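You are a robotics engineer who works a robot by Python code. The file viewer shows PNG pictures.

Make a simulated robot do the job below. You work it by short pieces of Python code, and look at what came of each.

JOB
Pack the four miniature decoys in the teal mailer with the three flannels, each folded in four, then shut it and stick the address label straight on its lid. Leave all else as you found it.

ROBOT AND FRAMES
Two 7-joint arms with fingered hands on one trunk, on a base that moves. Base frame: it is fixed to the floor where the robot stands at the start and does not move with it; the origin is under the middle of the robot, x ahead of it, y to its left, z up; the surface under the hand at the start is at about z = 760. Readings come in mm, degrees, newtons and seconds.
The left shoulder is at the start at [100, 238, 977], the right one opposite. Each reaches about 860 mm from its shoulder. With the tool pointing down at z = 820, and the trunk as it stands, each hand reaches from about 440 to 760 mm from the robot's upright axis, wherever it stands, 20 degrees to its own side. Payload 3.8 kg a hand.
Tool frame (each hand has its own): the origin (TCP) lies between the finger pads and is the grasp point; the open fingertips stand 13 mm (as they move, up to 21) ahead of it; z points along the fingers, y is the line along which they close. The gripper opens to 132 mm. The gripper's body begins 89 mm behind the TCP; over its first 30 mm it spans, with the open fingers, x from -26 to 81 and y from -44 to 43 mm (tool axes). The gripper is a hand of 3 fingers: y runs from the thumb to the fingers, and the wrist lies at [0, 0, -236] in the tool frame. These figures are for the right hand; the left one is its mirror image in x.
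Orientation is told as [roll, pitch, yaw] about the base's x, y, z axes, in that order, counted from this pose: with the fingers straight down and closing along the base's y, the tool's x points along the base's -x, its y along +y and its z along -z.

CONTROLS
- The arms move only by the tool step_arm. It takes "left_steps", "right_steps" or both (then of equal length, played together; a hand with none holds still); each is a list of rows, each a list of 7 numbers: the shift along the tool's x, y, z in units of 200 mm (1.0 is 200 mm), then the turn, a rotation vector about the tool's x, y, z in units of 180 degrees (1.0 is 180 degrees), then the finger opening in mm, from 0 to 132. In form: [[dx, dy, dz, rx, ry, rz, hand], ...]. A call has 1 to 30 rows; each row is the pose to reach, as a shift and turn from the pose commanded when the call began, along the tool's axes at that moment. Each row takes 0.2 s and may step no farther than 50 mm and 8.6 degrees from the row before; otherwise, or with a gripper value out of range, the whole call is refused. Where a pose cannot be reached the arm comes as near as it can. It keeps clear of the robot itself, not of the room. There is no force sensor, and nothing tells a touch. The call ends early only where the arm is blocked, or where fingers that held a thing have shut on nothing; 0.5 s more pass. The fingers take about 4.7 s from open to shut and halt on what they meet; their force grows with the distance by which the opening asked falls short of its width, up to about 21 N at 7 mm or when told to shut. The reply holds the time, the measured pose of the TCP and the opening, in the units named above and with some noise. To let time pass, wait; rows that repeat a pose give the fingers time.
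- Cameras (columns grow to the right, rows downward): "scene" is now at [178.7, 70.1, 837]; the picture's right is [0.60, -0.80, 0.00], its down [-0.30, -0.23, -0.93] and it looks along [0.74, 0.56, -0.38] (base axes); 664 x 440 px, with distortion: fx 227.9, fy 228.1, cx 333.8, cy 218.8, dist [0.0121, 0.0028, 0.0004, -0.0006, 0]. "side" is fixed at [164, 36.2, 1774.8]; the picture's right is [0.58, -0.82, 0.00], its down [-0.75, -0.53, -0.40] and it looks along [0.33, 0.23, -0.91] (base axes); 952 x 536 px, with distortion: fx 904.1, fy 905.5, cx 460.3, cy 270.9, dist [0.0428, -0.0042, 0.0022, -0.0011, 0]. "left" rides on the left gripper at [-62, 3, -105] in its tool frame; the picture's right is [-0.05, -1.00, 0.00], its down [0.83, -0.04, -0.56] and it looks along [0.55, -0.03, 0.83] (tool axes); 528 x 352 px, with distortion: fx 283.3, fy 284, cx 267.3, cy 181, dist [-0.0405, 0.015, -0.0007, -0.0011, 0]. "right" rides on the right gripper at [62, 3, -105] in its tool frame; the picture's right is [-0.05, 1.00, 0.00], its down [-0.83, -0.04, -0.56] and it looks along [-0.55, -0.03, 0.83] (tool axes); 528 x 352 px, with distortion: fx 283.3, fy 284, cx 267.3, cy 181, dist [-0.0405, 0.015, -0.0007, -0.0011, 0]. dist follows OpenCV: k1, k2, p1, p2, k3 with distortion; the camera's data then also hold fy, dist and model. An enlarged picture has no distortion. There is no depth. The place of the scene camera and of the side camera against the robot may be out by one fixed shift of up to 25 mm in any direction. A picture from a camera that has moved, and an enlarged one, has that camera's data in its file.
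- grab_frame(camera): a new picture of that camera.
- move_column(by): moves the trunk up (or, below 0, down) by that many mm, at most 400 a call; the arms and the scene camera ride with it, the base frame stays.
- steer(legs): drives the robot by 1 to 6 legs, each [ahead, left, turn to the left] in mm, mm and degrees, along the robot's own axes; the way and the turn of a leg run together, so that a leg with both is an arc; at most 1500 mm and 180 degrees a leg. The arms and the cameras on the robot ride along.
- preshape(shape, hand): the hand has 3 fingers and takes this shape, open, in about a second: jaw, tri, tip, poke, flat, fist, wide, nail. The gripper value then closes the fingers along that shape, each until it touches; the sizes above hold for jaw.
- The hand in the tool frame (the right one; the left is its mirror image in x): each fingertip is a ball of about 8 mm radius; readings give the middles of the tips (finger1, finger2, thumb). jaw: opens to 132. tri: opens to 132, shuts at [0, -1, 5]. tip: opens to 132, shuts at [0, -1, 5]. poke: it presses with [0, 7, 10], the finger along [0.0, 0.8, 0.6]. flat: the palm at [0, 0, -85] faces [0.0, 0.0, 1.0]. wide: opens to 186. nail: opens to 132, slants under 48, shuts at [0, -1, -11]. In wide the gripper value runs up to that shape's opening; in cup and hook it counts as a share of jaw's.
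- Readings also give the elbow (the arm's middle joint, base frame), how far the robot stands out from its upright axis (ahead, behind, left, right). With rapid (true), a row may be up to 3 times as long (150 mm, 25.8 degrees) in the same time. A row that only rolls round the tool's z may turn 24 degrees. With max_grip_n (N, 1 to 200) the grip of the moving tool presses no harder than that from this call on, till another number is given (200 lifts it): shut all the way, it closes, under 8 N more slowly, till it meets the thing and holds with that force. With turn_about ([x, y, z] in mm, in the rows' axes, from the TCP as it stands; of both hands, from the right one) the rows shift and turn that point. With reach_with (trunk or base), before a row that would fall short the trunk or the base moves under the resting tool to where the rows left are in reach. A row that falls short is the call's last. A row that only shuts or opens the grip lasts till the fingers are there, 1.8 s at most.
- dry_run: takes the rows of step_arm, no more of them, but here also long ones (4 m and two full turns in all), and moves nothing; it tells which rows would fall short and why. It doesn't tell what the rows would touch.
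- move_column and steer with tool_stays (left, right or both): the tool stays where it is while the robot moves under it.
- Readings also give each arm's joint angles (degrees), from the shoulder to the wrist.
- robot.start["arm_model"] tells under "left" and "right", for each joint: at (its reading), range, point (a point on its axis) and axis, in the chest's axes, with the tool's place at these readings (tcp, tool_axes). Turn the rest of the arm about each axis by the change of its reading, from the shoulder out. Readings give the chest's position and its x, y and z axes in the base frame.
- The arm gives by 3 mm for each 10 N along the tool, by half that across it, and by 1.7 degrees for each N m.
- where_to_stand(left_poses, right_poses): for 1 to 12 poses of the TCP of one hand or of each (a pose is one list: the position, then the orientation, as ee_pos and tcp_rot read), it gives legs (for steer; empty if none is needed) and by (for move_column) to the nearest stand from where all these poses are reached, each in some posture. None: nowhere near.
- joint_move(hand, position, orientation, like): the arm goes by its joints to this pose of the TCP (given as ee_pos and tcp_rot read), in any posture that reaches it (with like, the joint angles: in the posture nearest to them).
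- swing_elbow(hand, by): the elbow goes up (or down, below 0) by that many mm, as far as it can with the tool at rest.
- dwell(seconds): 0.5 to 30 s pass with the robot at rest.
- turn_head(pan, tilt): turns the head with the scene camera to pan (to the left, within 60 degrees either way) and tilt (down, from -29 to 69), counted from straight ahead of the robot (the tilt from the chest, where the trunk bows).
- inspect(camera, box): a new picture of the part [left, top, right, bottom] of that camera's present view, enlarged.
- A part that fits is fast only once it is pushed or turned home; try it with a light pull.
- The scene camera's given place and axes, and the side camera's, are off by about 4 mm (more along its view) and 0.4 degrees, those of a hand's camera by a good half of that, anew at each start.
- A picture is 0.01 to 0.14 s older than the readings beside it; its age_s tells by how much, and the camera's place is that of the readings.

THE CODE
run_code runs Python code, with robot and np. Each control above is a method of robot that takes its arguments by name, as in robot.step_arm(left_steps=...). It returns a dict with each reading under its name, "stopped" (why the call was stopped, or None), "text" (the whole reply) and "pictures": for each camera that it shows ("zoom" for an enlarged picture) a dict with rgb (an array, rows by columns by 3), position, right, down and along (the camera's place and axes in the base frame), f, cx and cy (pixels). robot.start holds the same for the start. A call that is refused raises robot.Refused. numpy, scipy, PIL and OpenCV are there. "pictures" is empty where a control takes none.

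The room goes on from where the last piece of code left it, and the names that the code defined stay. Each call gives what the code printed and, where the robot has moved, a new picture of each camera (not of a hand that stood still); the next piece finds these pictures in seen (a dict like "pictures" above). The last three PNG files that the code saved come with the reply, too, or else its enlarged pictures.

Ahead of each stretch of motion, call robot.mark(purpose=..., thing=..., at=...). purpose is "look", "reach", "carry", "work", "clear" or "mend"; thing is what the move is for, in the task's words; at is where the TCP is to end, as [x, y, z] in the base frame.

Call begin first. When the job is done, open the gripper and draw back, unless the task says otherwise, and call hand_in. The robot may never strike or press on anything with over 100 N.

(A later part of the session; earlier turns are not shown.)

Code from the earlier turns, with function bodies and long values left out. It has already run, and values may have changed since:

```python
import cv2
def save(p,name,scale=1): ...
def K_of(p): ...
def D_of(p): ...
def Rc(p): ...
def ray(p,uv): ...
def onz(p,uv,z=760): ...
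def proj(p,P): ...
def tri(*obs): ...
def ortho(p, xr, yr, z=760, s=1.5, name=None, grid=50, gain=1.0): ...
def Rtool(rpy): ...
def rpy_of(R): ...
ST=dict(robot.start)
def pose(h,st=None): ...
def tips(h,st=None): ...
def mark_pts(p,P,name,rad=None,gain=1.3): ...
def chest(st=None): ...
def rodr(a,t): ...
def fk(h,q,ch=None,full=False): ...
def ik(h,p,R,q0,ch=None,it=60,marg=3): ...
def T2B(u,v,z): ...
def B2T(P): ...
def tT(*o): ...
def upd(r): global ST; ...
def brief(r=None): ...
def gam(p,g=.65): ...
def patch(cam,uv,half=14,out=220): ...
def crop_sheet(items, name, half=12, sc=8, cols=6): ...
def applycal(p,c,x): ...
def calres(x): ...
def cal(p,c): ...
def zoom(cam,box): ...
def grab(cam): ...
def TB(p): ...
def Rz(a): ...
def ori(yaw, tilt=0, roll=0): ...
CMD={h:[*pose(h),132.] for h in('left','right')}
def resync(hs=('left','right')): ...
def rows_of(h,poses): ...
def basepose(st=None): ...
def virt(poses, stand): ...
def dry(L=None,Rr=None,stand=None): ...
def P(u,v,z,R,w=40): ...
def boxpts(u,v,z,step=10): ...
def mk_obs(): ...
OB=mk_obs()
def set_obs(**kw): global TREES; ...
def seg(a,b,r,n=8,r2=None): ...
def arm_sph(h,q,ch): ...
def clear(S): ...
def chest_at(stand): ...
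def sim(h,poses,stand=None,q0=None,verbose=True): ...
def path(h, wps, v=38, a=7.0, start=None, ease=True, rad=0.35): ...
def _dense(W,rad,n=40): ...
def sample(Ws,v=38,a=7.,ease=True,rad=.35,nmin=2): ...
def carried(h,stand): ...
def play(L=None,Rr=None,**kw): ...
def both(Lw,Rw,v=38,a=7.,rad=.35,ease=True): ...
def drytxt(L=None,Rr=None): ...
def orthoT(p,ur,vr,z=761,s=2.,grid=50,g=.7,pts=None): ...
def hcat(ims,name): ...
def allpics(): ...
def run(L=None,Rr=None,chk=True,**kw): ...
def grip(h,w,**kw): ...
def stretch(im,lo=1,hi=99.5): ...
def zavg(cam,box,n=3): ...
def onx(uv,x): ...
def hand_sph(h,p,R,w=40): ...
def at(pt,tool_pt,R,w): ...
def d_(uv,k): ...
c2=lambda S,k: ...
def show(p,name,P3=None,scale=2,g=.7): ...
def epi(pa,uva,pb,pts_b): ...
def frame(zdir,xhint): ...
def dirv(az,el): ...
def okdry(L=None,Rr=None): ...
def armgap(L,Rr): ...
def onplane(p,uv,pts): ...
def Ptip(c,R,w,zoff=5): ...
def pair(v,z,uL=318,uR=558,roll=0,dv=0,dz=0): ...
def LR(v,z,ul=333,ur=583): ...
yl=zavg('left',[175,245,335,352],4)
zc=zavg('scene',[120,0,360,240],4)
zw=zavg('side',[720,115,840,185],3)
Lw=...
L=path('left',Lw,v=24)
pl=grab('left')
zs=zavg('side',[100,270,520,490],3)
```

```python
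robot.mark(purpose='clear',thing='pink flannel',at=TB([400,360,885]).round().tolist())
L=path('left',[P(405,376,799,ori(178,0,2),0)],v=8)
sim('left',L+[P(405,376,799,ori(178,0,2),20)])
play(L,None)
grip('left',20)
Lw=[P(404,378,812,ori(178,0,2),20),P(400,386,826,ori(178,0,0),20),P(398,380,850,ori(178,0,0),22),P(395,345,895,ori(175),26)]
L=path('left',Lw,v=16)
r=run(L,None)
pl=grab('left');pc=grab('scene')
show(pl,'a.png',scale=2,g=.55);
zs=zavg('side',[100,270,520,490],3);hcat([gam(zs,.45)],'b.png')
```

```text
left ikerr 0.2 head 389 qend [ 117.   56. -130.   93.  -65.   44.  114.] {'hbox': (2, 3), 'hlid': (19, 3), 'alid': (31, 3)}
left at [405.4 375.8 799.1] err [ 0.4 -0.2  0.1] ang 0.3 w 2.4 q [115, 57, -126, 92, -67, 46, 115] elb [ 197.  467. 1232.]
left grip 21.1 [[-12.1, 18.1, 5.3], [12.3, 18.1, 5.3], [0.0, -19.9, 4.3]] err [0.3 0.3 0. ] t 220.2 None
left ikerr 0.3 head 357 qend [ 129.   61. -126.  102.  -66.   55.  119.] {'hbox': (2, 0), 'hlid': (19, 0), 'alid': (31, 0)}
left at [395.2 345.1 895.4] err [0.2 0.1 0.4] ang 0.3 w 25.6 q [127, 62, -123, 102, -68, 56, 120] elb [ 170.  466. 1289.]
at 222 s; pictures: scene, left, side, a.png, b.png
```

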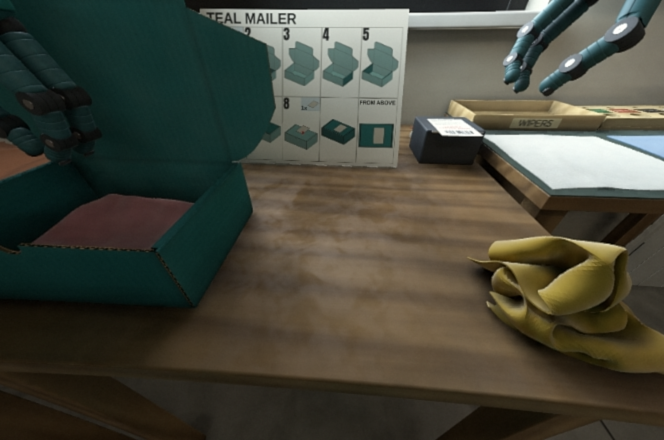

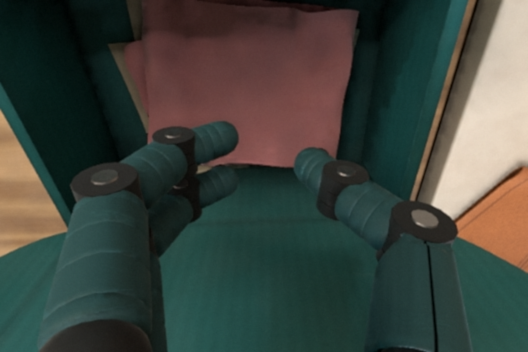

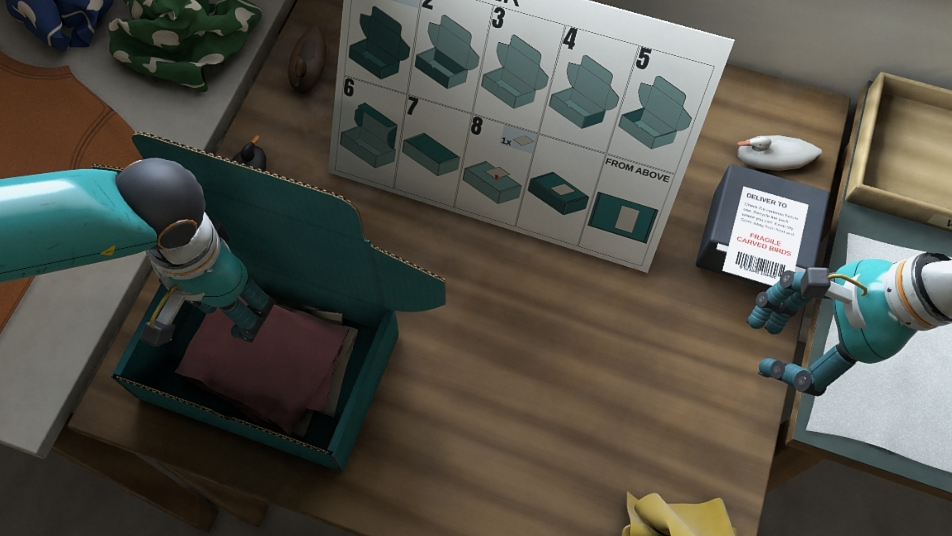

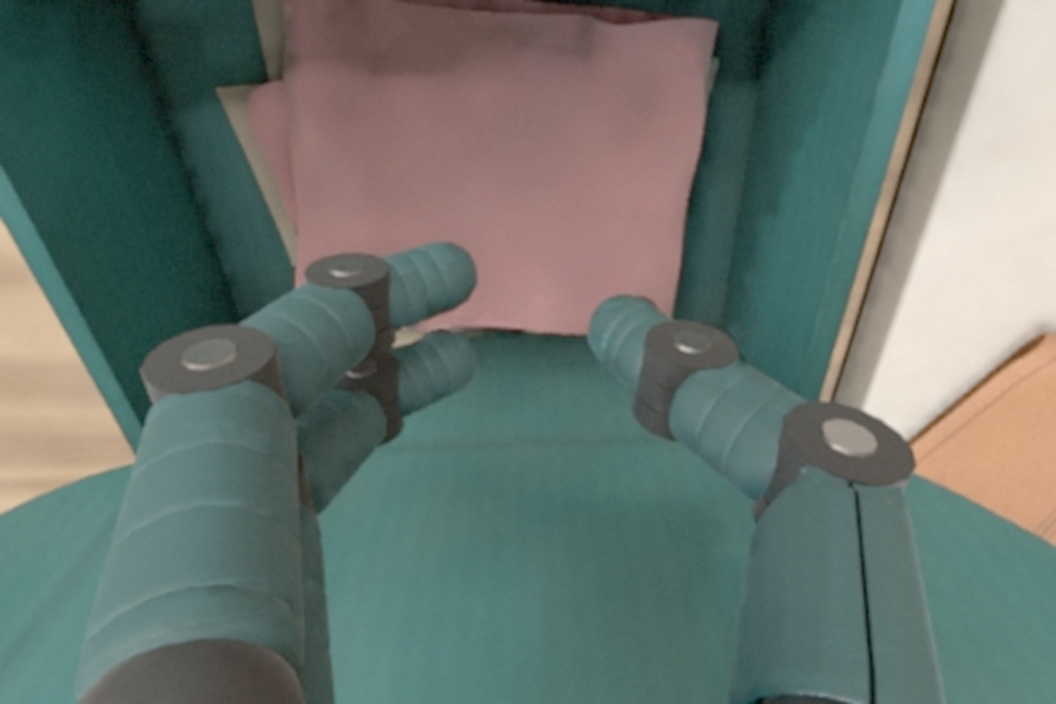

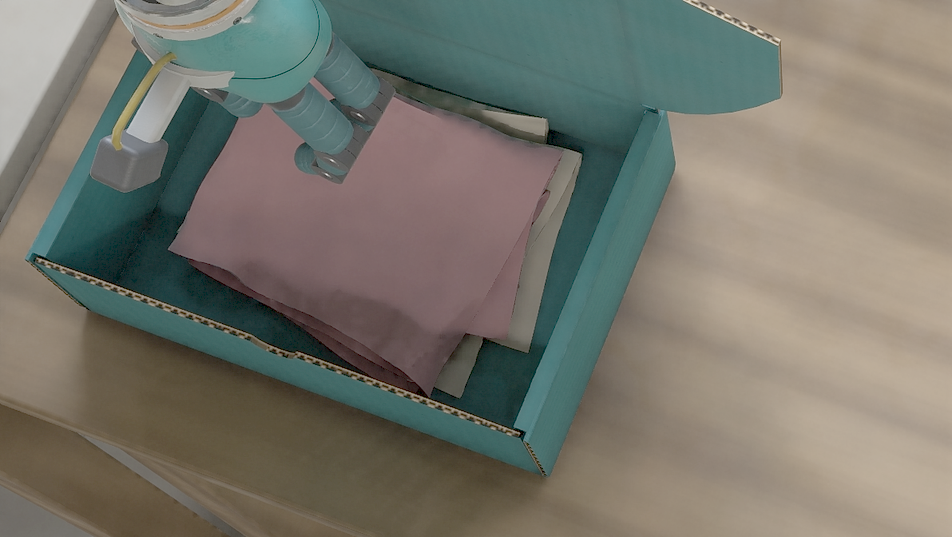

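```python
for k in ('box','lid'): OB[k]=OB[k]+np.array([0,2.5,0])
yr=zavg('right',[70,20,190,110],5)
yc2=zavg('scene',[460,235,550,315],4)
ys2=zavg('side',[612,480,692,536],4)
hcat([cv2.resize(np.array(gam(yr,.8)),None,fx=2,fy=2,interpolation=cv2.INTER_CUBIC)],'a.png');hcat([gam(yc2,.6)],'b.png');hcat([gam(ys2,.7)],'c.png')
print(B2T(yr['position']),B2T(yc2['position']),B2T(ys2['position']),B2T(yl['position']))
```

```text
[ 537.4191928  -172.75339478 1063.32699177] [187.20052532  43.84563289 979.07028326] [ 160.70371028    2.18761865 1769.10816412] [342.0241123  133.09136893 958.13631883]
at 222 s; pictures: a.png, b.png, c.png
```

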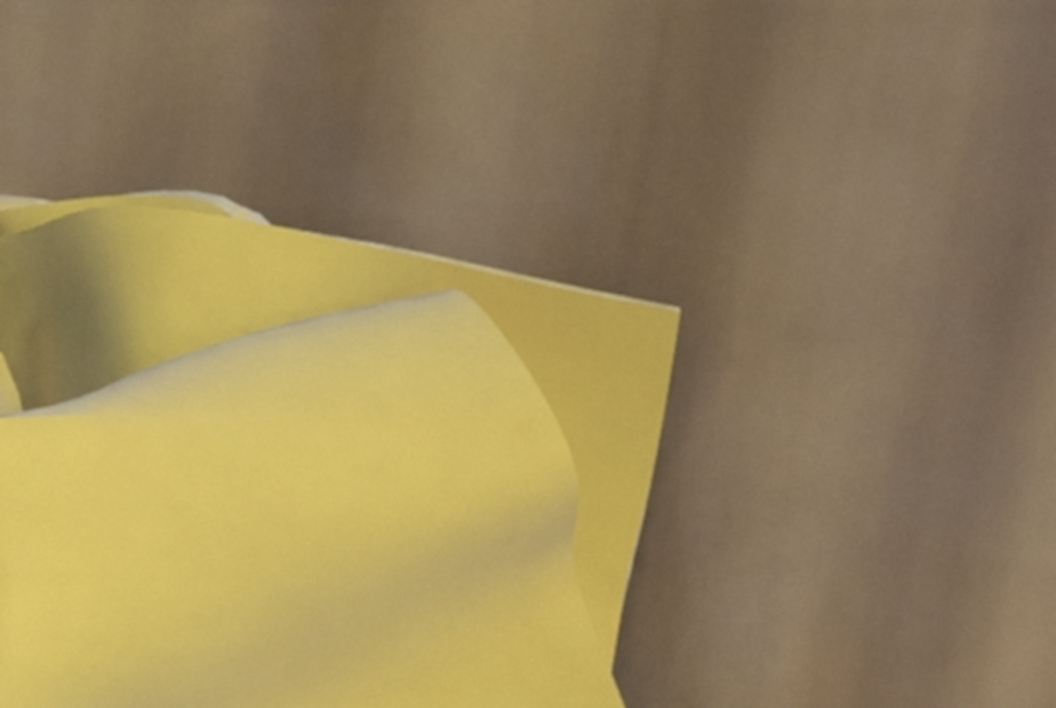

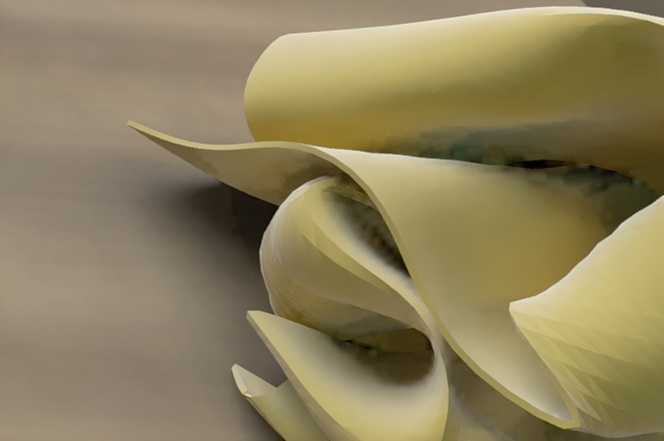

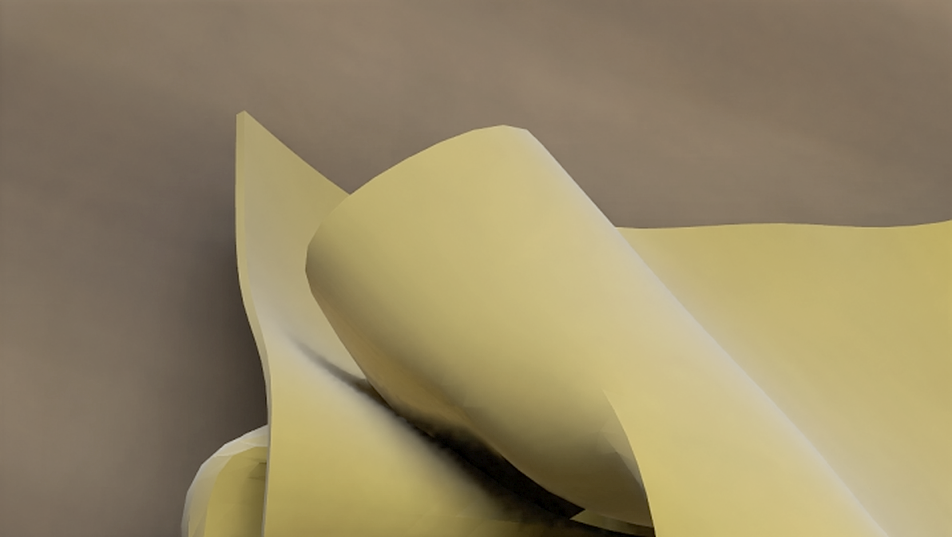

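```python
def curve3(pa,ptsa,pb,poly):
    poly=np.array(poly,float); out=[]
    dense=np.vstack([np.linspace(poly[i],poly[i+1],60) for i in range(len(poly)-1)])
    for uv in ptsa:
        zs_=np.arange(745,860,.5); X=np.array([onz(pa,uv,z) for z in zs_]); q=proj(pb,X)
        d=np.linalg.norm(q[:,None]-dense[None],axis=2).min(1); i=d.argmin(); out.append((B2T(X[i]).round(1).tolist(),round(d[i],1)))
    return out
print('tip',tT((yr,(340,154)),(yc2,(128,122)),(ys2,(241,112)),(yl,(399,109))))
up_r=[(300,147),(250,137),(200,125),(135,112)]
up_c=[(128,122),(160,135),(195,145),(240,143),(290,142),(330,155),(365,185),(390,230),(410,275)]
print(curve3(yr,up_r,yc2,up_c))
print(curve3(yr,up_r,ys2,[(238,112),(236,200),(238,270),(255,330),(267,390),(268,440),(266,530)]))
lo_r=[(336,190),(330,230),(320,270),(311,310)]
print(curve3(yr,lo_r,yc2,[(128,124),(160,145),(200,170),(240,190),(278,205)]))
print(curve3(yr,lo_r,yl,[(399,109),(380,128),(371,150),(368,195)]))
roll_r=[(228,146),(260,180),(285,225),(288,250)]
print(curve3(yr,roll_r,ys2,[(320,300),(306,265),(315,225),(350,195),(420,150),(480,128),(525,128)]))
print(curve3(yr,roll_r,yl,[(327,174),(370,205),(410,235),(443,281)]))
```

```text
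tip (array([ 391., -107.,  771.]), [3.8, 2.5, 1.5, 5.9])
[([385.5, -109.5, 773.0], np.float64(1.1)), ([376.5, -111.4, 780.5], np.float64(0.4)), ([369.0, -113.2, 789.5], np.float64(0.4)), ([359.2, -115.6, 799.0], np.float64(1.1))]
[([382.6, -108.3, 767.5], np.float64(0.7)), ([373.1, -110.1, 774.5], np.float64(0.3)), ([365.9, -112.1, 784.5], np.float64(0.6)), ([356.1, -114.6, 794.5], np.float64(0.6))]
[([391.5, -116.2, 762.5], np.float64(0.9)), ([389.2, -126.1, 757.5], np.float64(0.4)), ([386.7, -136.9, 754.0], np.float64(0.5)), ([384.8, -148.0, 751.5], np.float64(30.0))]
[([392.4, -116.6, 764.5], np.float64(16.8)), ([390.2, -126.4, 759.5], np.float64(3.8)), ([387.6, -137.1, 756.0], np.float64(0.2)), ([385.3, -148.1, 752.5], np.float64(0.3))]
[([383.4, -119.0, 801.0], np.float64(0.4)), ([389.6, -124.2, 796.5], np.float64(0.4)), ([395.2, -132.6, 792.5], np.float64(0.6)), ([395.1, -137.9, 789.0], np.float64(40.9))]
[([388.4, -120.7, 809.5], np.float64(0.2)), ([400.4, -127.7, 816.0], np.float64(12.0)), ([404.6, -135.3, 810.5], np.float64(20.9)), ([404.9, -140.3, 808.0], np.float64(18.2))]
at 222 s; pictures: none, as the robot has not moved
```

```python
Ry=frame(dirv(-108,-55),[0,0,1])
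print([B2T(Ry[:,k]).round(2) for k in range(3)])
c=np.array([384,-114,781.]); back=np.array([np.cos(np.radians(66)),np.sin(np.radians(66)),0])
Rm=frame(dirv(-95,-72),[0,0,1])
Lw=[P(392,200,915,ori(150),24),P(400,40,860,Rm,22),Ptip(c+45*back+[0,0,8],Ry,22)]
L=path('left',Lw,v=40,a=8)
print(len(L));sim('left',L+[Ptip(c,Ry,22)]);print(dry(L+[Ptip(c,Ry,22)],None)['text'][:300]);armgap(L,[tuple(CMD['right'])]*len(L))
```

```text
[array([-0.25, -0.78,  0.57]), array([-0.95,  0.31,  0.  ]), array([-0.18, -0.55, -0.82])]
17
left ikerr 0.1 head 212 qend [ 98.  11. -92.  72. -65.  47.  32.] {'hlid': (24, 9), 'hyellow': (5, 17), 'alid': (30, 16)}
every row is in reach
left fingertips at the last pose, as now bent (base frame): [[380.0, 0.0, 774.0], [379.0, -19.0, 788.0], [423.0, -11.0, 782.0]]
arm gap (153, 16) pinch distance [525, 489, 454, 422, 397, 377, 360, 344, 328, 313, 298, 282, 265, 247, 234, 227, 226]
at 222 s; pictures: scene, side
```

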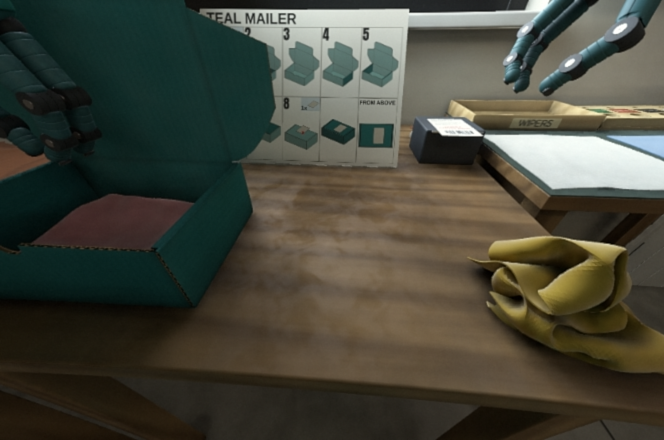

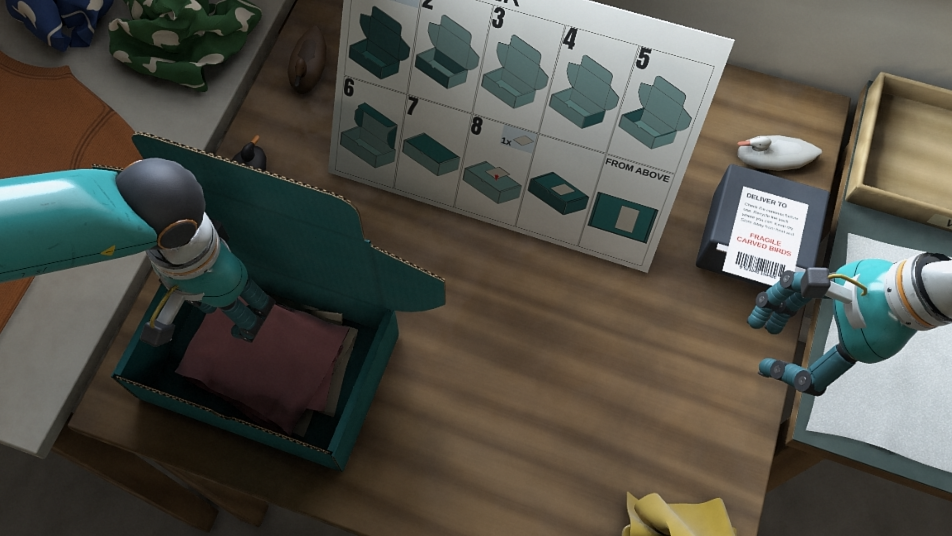

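```python
robot.mark(purpose='reach',thing='yellow flannel corner',at=TB(c).round().tolist())
Lw=[P(385,200,915,ori(150),24),P(392,40,860,Rm,22),Ptip(c+45*back+[0,0,8],Ry,22)]
L=path('left',Lw,v=40,a=8)
r=run(L,None)
zl=zavg('left',[150,60,390,220],4)
pl=grab('left');show(pl,'a.png',[TB(c)],scale=2)
hcat([cv2.resize(np.array(gam(zl,.7)),None,fx=2,fy=2,interpolation=cv2.INTER_CUBIC)],'b.png')
print(B2T(tips('left')[0]),B2T(tips('left')[1]),B2T(tips('left')[2]))
```

```text
left ikerr 0.1 head 234 qend [ 97.  16. -90.  73. -63.  50.  27.] {'hlid': (31, 0), 'hyellow': (29, 16), 'alid': (30, 16)}
left at [403.5 -70.4 793.1] err [ 0.3 -0.3  0. ] ang 0.2 w 22.6 q [96, 16, -89, 72, -64, 51, 27] elb [ 285.  291. 1084.]
[387.5638609  -58.13340709 782.64213593] [381.8029973  -76.61568068 796.49089087] [422.07683512 -78.6678997  789.87603002]
at 226 s; pictures: scene, left, side, a.png, b.png
```

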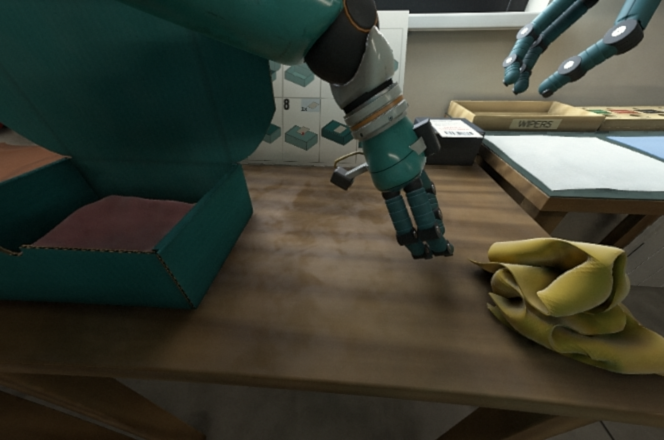

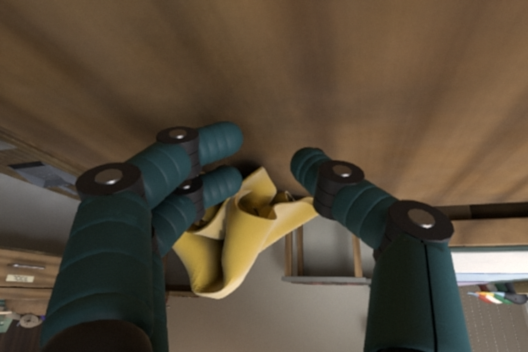

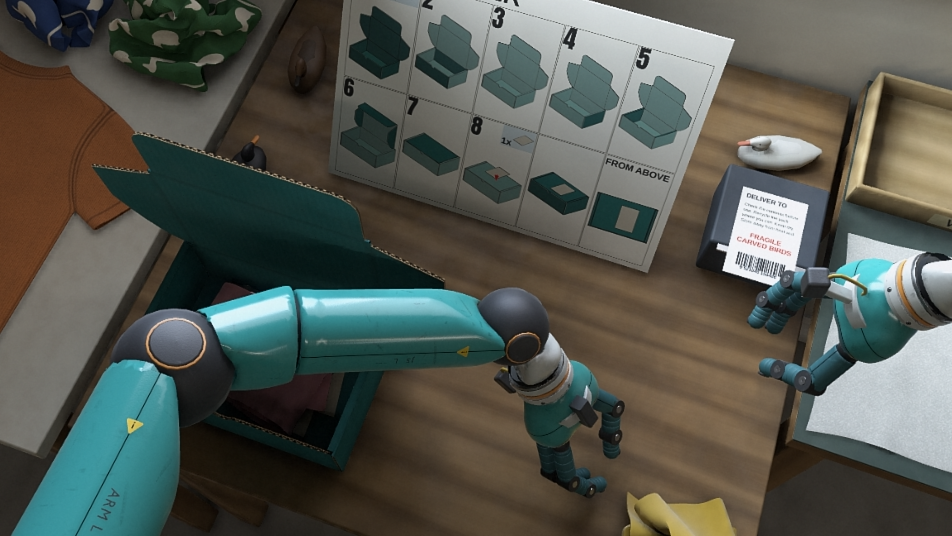

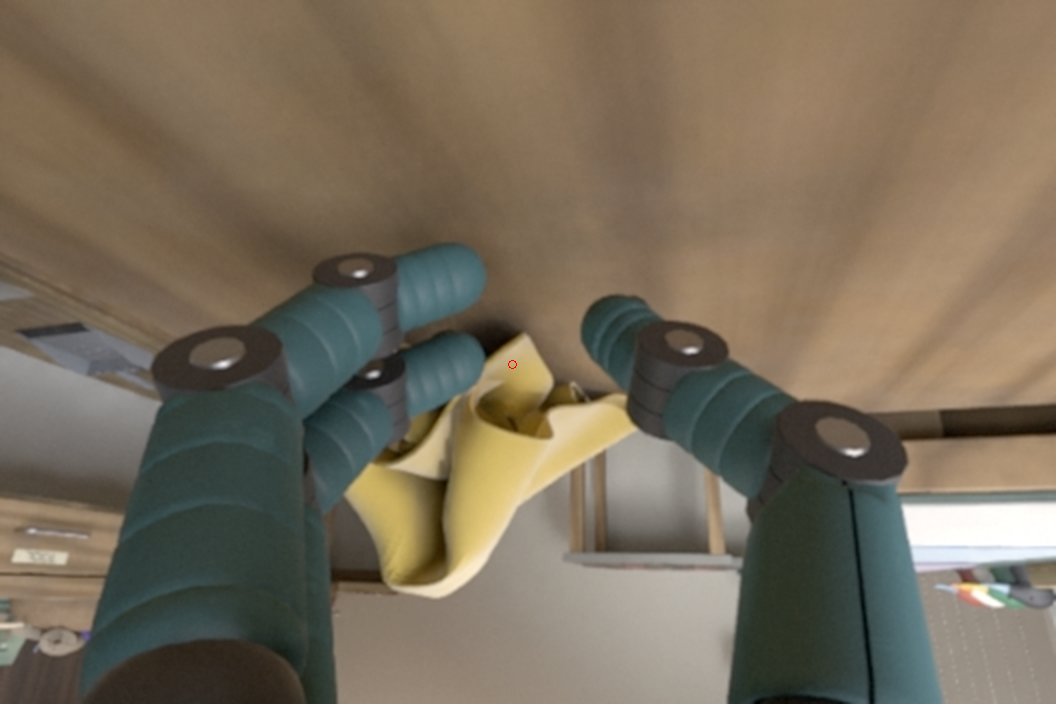

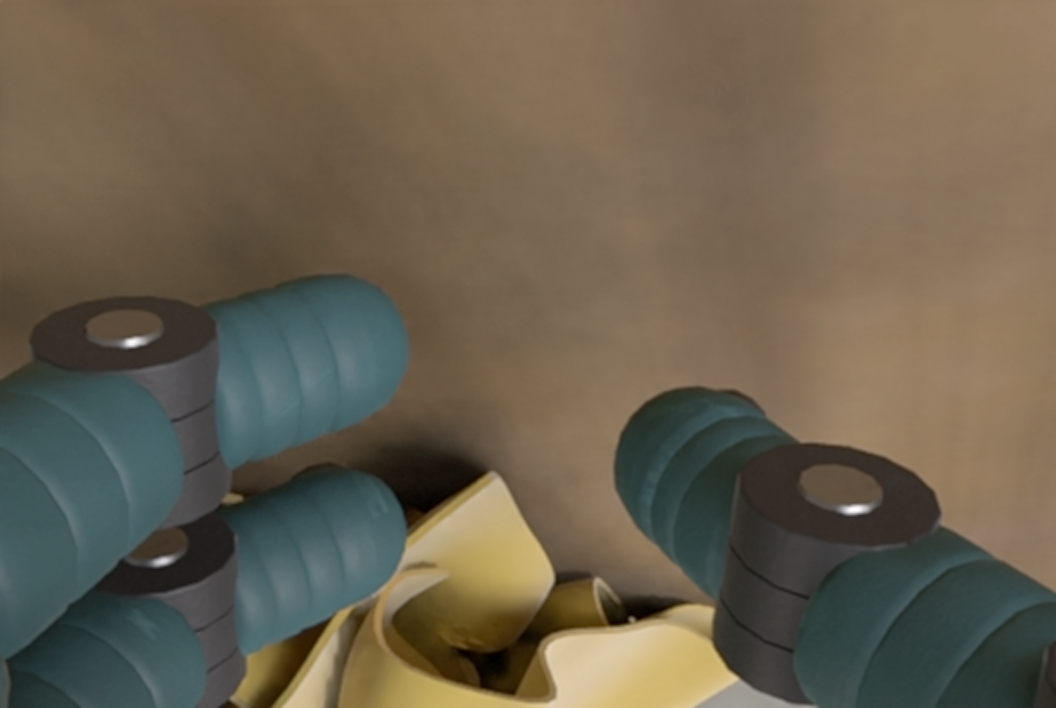

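```python
print('tip',tT((zl,(247,236)),(ys2,(241,112))),tT((zl,(247,236)),(yl,(399,109))),tT((zl,(247,236)),(yc2,(128,122))))
print('upper',curve3(zl,[(230,247),(215,258),(205,268)],ys2,[(238,112),(236,200),(238,270),(255,330),(267,390),(268,440),(266,530)]))
print('lower',curve3(zl,[(258,255),(268,275),(277,290)],ys2,[(245,112),(300,158),(350,195),(400,232),(460,276)]))
print('lip',curve3(zl,[(222,287),(200,290),(189,310),(205,335),(240,347),(274,349),(274,318)],ys2,[(380,400),(320,300),(306,265),(315,225),(350,195),(420,150),(480,128),(525,128)]))
zs3=zavg('side',[560,440,700,536],3);hcat([gam(zs3,.7)],'a.png')
print('thumb seen',[proj(zs3,t[None]).round(0) for t in tips('left')])
```

```text
tip (array([ 390., -105.,  775.]), [0.1, 0.1]) (array([ 387., -114.,  770.]), [0.7, 0.7]) (array([ 390., -104.,  774.]), [1.9, 1.9])
upper [([385.6, -105.9, 778.0], np.float64(2.1)), ([381.1, -106.9, 780.5], np.float64(3.8)), ([378.6, -106.3, 783.5], np.float64(3.0))]
lower [([385.1, -135.3, 768.5], np.float64(21.9)), ([388.5, -135.5, 775.5], np.float64(66.5)), ([391.4, -136.1, 780.5], np.float64(103.4))]
lip [([380.1, -116.7, 785.5], np.float64(5.1)), ([374.0, -115.3, 786.5], np.float64(1.4)), ([370.6, -116.3, 792.0], np.float64(1.8)), ([376.6, -114.8, 800.0], np.float64(5.5)), ([385.3, -119.7, 802.5], np.float64(6.8)), ([392.6, -129.3, 801.0], np.float64(2.1)), ([392.7, -128.1, 792.0], np.float64(4.7))]
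thumb seen [array([[228., 208.]]), array([[322., 257.]]), array([[387.,  69.]])]
at 226 s; pictures: a.png
```

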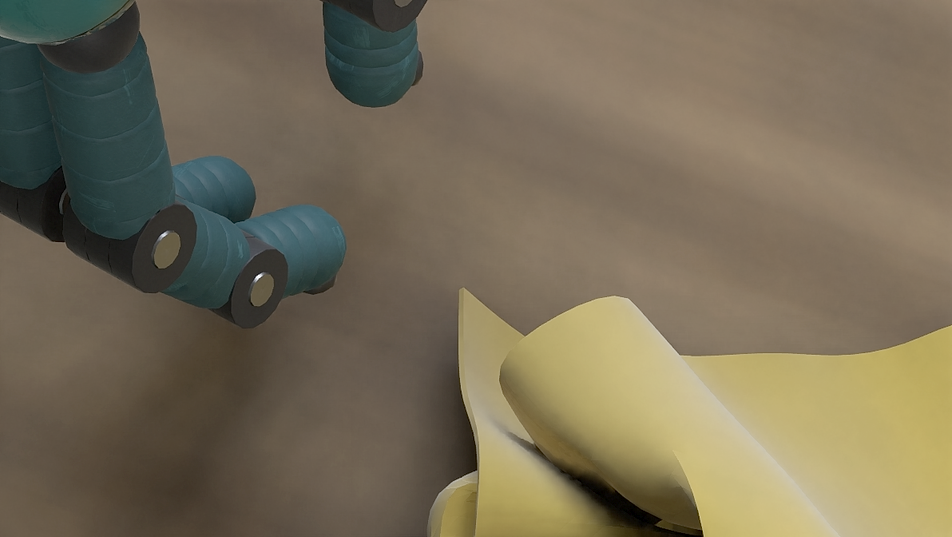

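```python
c=np.array([386,-111.5,779.])
L=path('left',[Ptip(c+20*back,Ry,22),Ptip(c,Ry,22)],v=12)
r=play(L,None)
zl=zavg('left',[170,90,370,223],3);zs3=zavg('side',[580,460,700,536],3)
hcat([cv2.resize(np.array(gam(zl,.7)),None,fx=2,fy=2,interpolation=cv2.INTER_CUBIC)],'a.png');hcat([gam(zs3,.7)],'b.png')
```

```text
left at [ 387.7 -108.   784. ] err [0.9 0.7 0.9] ang 0.1 w 22.6 q [96, 11, -91, 71, -66, 48, 31] elb [ 287.  263. 1079.]
at 228 s; pictures: scene, left, side, a.png, b.png
```

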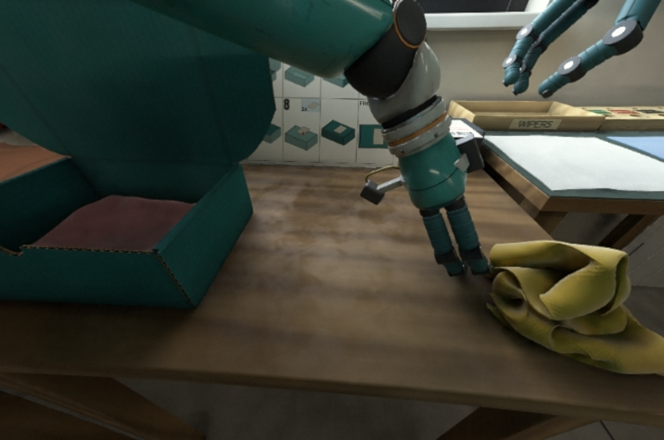

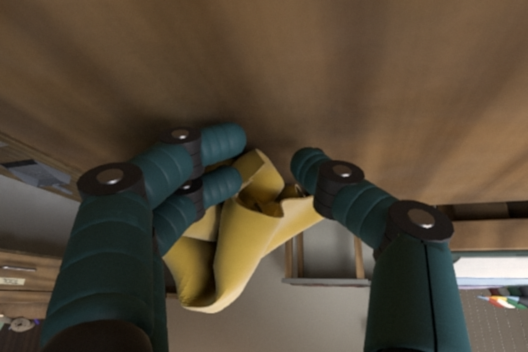

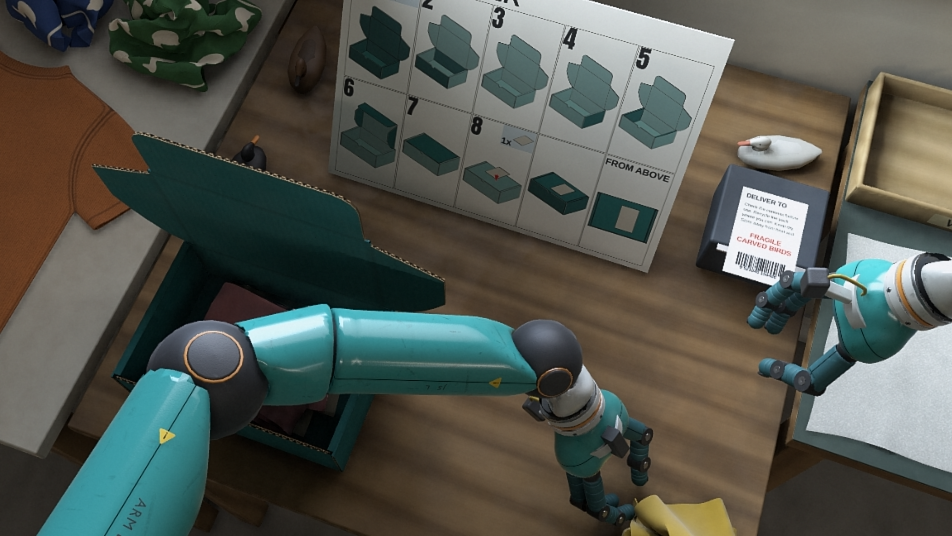

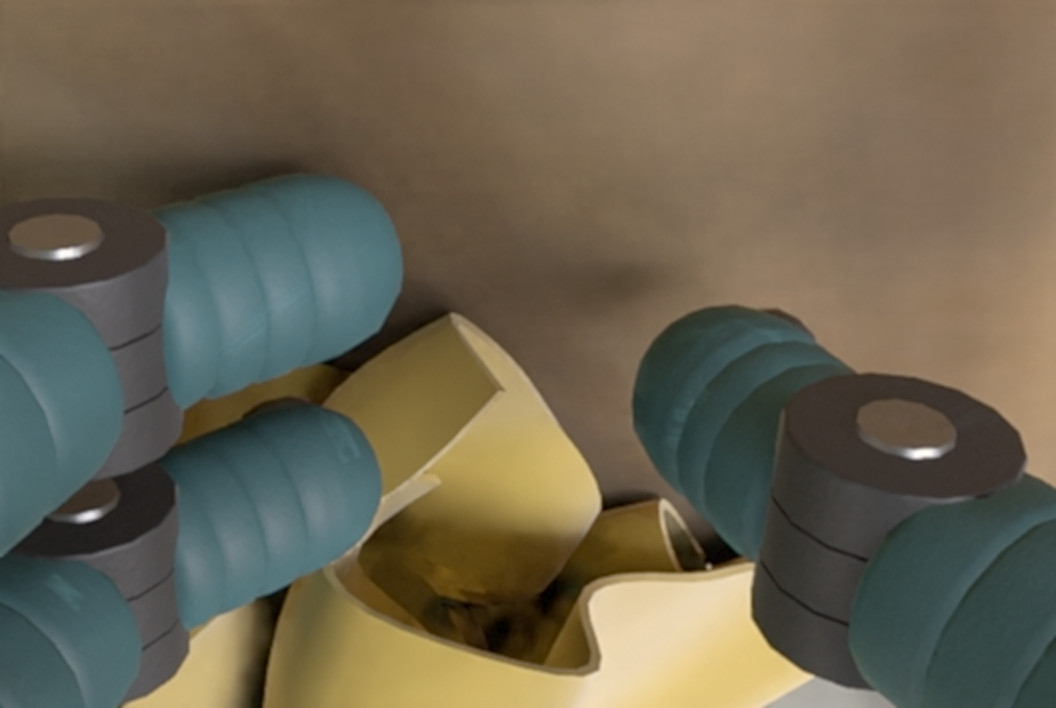

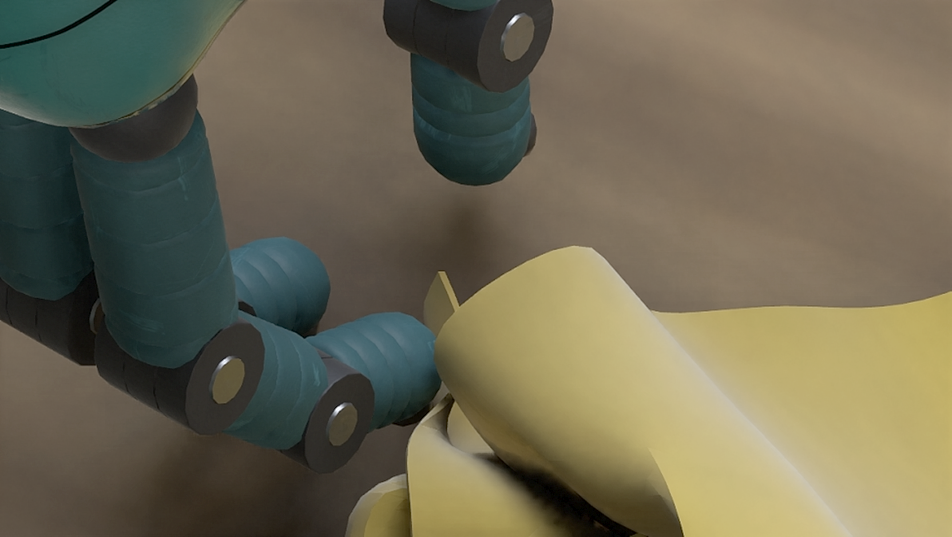

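```python
X,e=tri((zl,(250,195)),(zs3,(441,272)));p,R=pose('left')
print(B2T(X).round(1),e,'tool',(R.T@(X-p)).round(1))
for nm,a,b in [('fold',(227,157),(425,305)),('lip corner',(219,241),None)]:
    if b: 
        X,e=tri((zl,a),(zs3,b));print(nm,B2T(X).round(1),e,'tool',(R.T@(X-p)).round(1))
for z in (765,770,775,780,785,790):
    print(z,[(R.T@(onz(zl,uv,z)-p)).round(0).tolist() for uv in [(250,195),(227,157),(219,241),(300,250)]])
print(ST['left_fingertips'])
```

```text
[ 385.2 -114.5  777.9] [0.2, 0.2] tool [2.2 0.4 9. ]
fold [ 380.9 -114.3  770. ] [0.7, 0.7] tool [-1.4  4.5 16.1]
765 [[18.0, 0.0, 36.0], [3.0, 5.0, 25.0], [42.0, 7.0, 52.0], [45.0, -14.0, 55.0]]
770 [[12.0, 0.0, 25.0], [-2.0, 5.0, 16.0], [34.0, 7.0, 41.0], [37.0, -13.0, 43.0]]
775 [[6.0, 1.0, 15.0], [-7.0, 5.0, 6.0], [26.0, 6.0, 29.0], [29.0, -12.0, 31.0]]
780 [[-0.0, 1.0, 5.0], [-12.0, 5.0, -3.0], [18.0, 6.0, 18.0], [21.0, -11.0, 19.0]]
785 [[-6.0, 1.0, -6.0], [-17.0, 5.0, -13.0], [11.0, 6.0, 6.0], [13.0, -9.0, 8.0]]
790 [[-12.0, 1.0, -16.0], [-22.0, 5.0, -22.0], [3.0, 6.0, -5.0], [5.0, -8.0, -4.0]]
[[-11.5, 18.2, 4.1], [12.3, 18.7, 4.5], [-0.2, -20.2, 3.8]]
at 228 s; pictures: none, as the robot has not moved
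```

```python
c2=c+np.array([-4,2,0.5])
L=[Ptip(c+[-2,2,.5],Ry,28),Ptip(c2,Ry,34),Ptip(c2,Ry,34)]
r=play(L,None)
zl=zavg('left',[170,90,370,223],3);zs3=zavg('side',[580,460,700,536],3)
hcat([cv2.resize(np.array(gam(zl,.7)),None,fx=2,fy=2,interpolation=cv2.INTER_CUBIC)],'a.png');hcat([gam(zs3,.7)],'b.png')
```

```text
left at [ 384.  -106.9  785. ] err [ 1.1 -0.2  1.4] ang 0.1 w 35.0 q [96, 11, -91, 72, -66, 48, 32] elb [ 287.  266. 1080.]
at 229 s; pictures: scene, left, side, a.png, b.png
```

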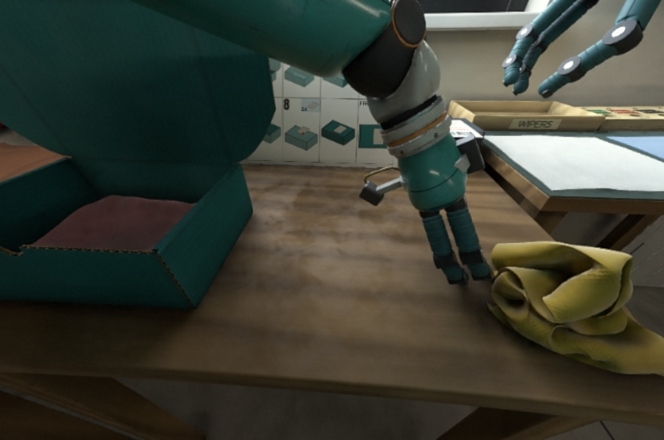

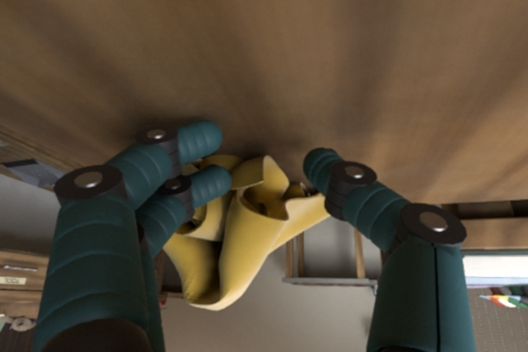

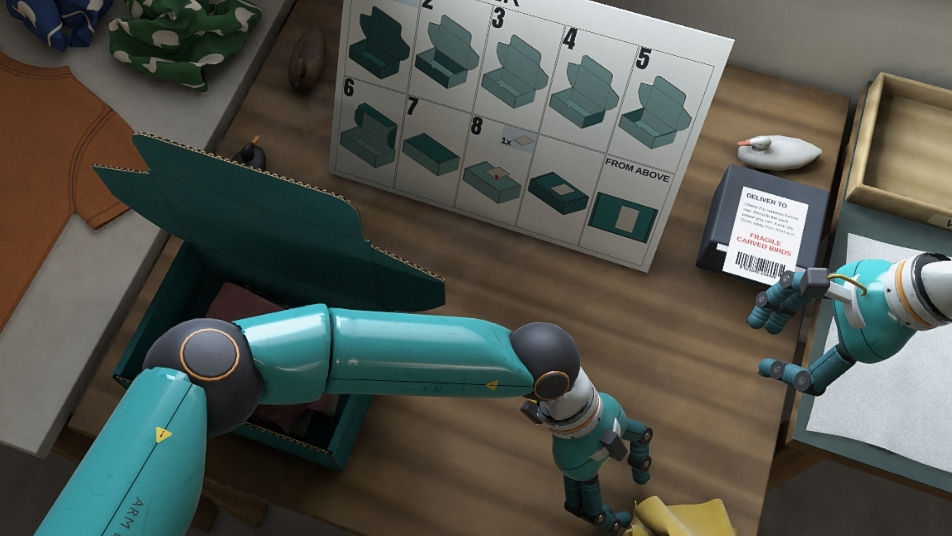

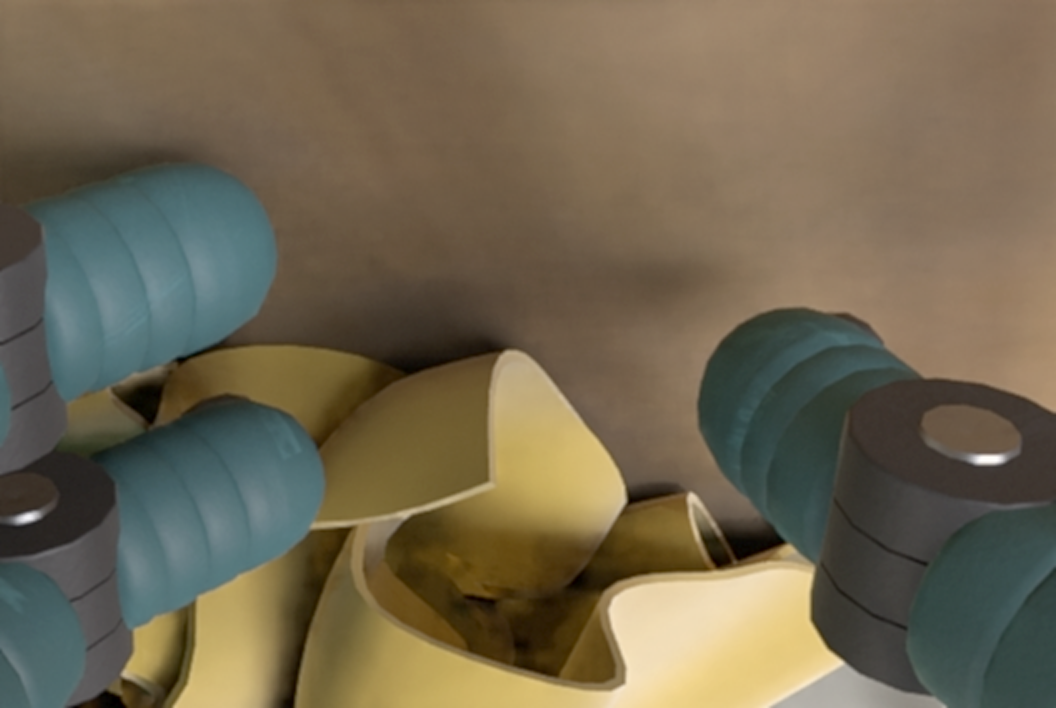

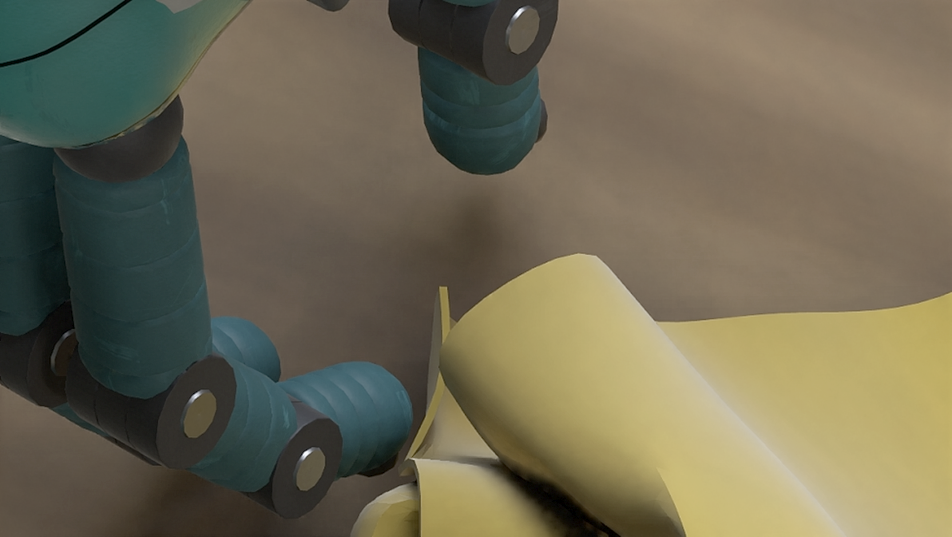

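```python
p,R=pose('left')
X,e=tri((zl,(246,242)),(zs3,(444,287)));print('tip',B2T(X).round(1),e,'tool',(R.T@(X-p)).round(1))
pr_=zavg('right',[100,35,180,88],5)
hcat([cv2.resize(np.array(gam(pr_,.8)),None,fx=2,fy=2,interpolation=cv2.INTER_CUBIC)],'a.png')
for z in (763,767,771,775,780,785,790,795):
    print(z,[(R.T@(onz(zl,uv,z)-p)).round(0).tolist() for uv in [(255,176),(313,250),(200,258),(180,285),(310,342),(303,295)]])
print(curve3(zl,[(220,252),(190,260),(160,262)],zs3,[(444,287),(446,330),(443,380),(430,425),(412,458)]))
print(curve3(zl,[(180,268),(180,290),(200,315),(250,335),(310,342),(303,295)],zs3,[(490,440),(450,395),(440,355),(455,322),(520,278),(575,255),(598,256)]))
```

```text
tip [ 380.9 -114.4  787.7] [0.3, 0.3] tool [8.1 0.6 2.4]
763 [[13.0, -1.0, 36.0], [49.0, -19.0, 61.0], [58.0, 13.0, 68.0], [80.0, 20.0, 83.0], [137.0, -30.0, 123.0], [84.0, -21.0, 86.0]]
767 [[9.0, -1.0, 28.0], [43.0, -18.0, 52.0], [51.0, 12.0, 58.0], [72.0, 19.0, 72.0], [126.0, -28.0, 110.0], [76.0, -19.0, 75.0]]
771 [[4.0, -0.0, 20.0], [37.0, -16.0, 43.0], [44.0, 12.0, 48.0], [64.0, 18.0, 62.0], [114.0, -26.0, 97.0], [67.0, -18.0, 64.0]]
775 [[0.0, -0.0, 12.0], [30.0, -15.0, 33.0], [38.0, 11.0, 39.0], [56.0, 17.0, 51.0], [103.0, -25.0, 84.0], [59.0, -17.0, 54.0]]
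780 [[-5.0, 0.0, 2.0], [22.0, -14.0, 22.0], [29.0, 10.0, 26.0], [46.0, 16.0, 38.0], [89.0, -22.0, 69.0], [49.0, -15.0, 40.0]]
785 [[-11.0, 0.0, -8.0], [14.0, -12.0, 10.0], [20.0, 10.0, 14.0], [36.0, 15.0, 25.0], [75.0, -20.0, 53.0], [38.0, -13.0, 27.0]]
790 [[-16.0, 1.0, -18.0], [6.0, -11.0, -2.0], [12.0, 9.0, 2.0], [26.0, 13.0, 12.0], [61.0, -18.0, 37.0], [28.0, -12.0, 14.0]]
795 [[-22.0, 1.0, -27.0], [-2.0, -9.0, -13.0], [3.0, 8.0, -10.0], [15.0, 12.0, -1.0], [47.0, -15.0, 21.0], [18.0, -10.0, 0.0]]
[([375.2, -116.1, 788.5], np.float64(1.1)), ([368.8, -117.9, 789.0], np.float64(1.8)), ([362.8, -118.0, 789.0], np.float64(0.6))]
[([366.4, -119.2, 790.0], np.float64(1.3)), ([367.5, -117.2, 795.0], np.float64(1.0)), ([372.5, -115.2, 800.5], np.float64(3.4)), ([380.1, -120.7, 803.0], np.float64(0.4)), ([389.3, -129.3, 802.5], np.float64(2.8)), ([388.3, -127.1, 794.0], np.float64(3.3))]
at 229 s; pictures: a.png
```

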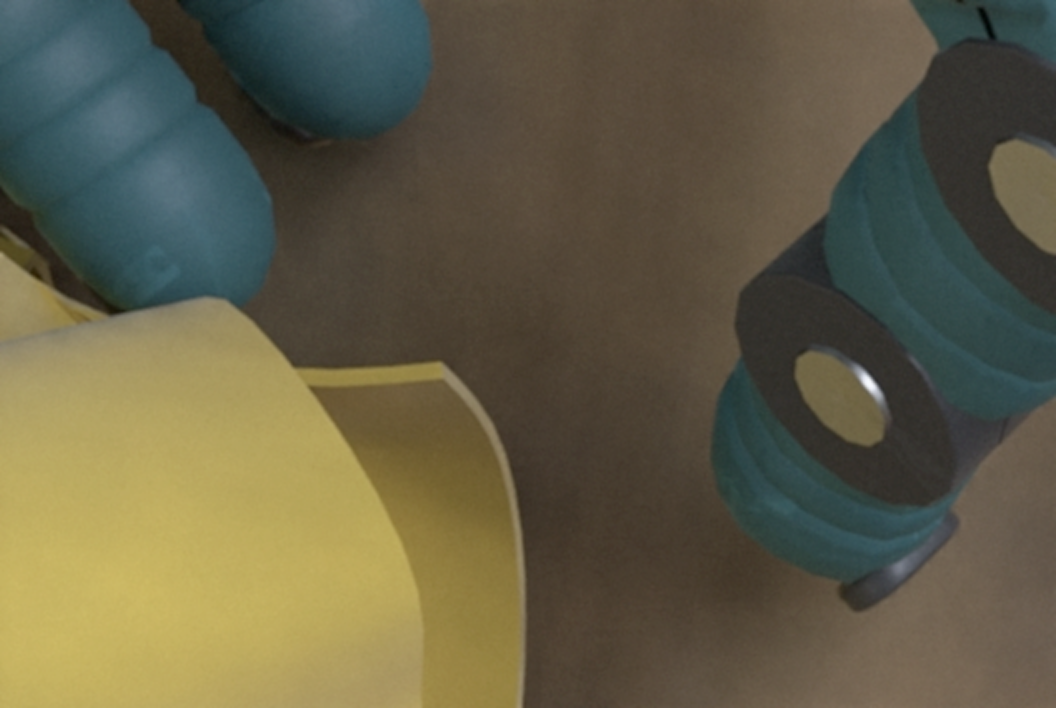

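```python
Ry2=frame(dirv(-148,-73),[0,0,1])
print([B2T(Ry2[:,k]).round(2) for k in range(3)])
c3=np.array([376,-113,777.5])
Ryi=frame(dirv(-130,-64),[0,0,1])
Lw=[Ptip([387,-108,779],Ryi,28),Ptip(c3+[13,1,0],Ry2,20),Ptip(c3,Ry2,20)]
L=path('left',Lw,v=10,a=7)
print(len(L));sim('left',L);print(dry(L,None)['text'][:300]);armgap(L,[tuple(CMD['right'])]*len(L))
for p_,R_,w in L: print([B2T(p_+R_@np.array(t)).round(0).tolist() for t in [(0,-w/2-8.5,4),(12,w/2+8,5),(-12,w/2+8,5)]],round(w))
```

```text
[array([-0.81, -0.51,  0.29]), array([-0.53,  0.85,  0.  ]), array([-0.25, -0.15, -0.96])]
9
left ikerr 0.2 head 142 qend [105.  -5. -93.  53. -69.  71.  -1.] {'hyellow': (-4, 8)}
every row is in reach
left fingertips at the last pose, as now bent (base frame): [[380.0, 16.0, 774.0], [366.0, -3.0, 781.0], [412.0, -29.0, 778.0]]
arm gap (77, 6) pinch distance [230, 229, 228, 227, 226, 226, 226, 231, 233]
[[404.0, -117.0, 780.0], [359.0, -111.0, 786.0], [366.0, -92.0, 773.0]] 28
[[404.0, -119.0, 780.0], [360.0, -108.0, 785.0], [369.0, -90.0, 773.0]] 28
[[404.0, -121.0, 780.0], [361.0, -105.0, 785.0], [373.0, -88.0, 773.0]] 28
[[404.0, -122.0, 780.0], [363.0, -103.0, 784.0], [377.0, -86.0, 774.0]] 28
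[[401.0, -122.0, 780.0], [367.0, -104.0, 783.0], [383.0, -89.0, 774.0]] 20
[[400.0, -125.0, 779.0], [368.0, -103.0, 782.0], [386.0, -89.0, 774.0]] 20
[[397.0, -127.0, 779.0], [367.0, -103.0, 781.0], [387.0, -91.0, 774.0]] 20
[[389.0, -128.0, 778.0], [360.0, -104.0, 781.0], [379.0, -91.0, 774.0]] 20
[[386.0, -129.0, 778.0], [357.0, -104.0, 781.0], [376.0, -92.0, 774.0]] 20
at 229 s; pictures: scene, side
```

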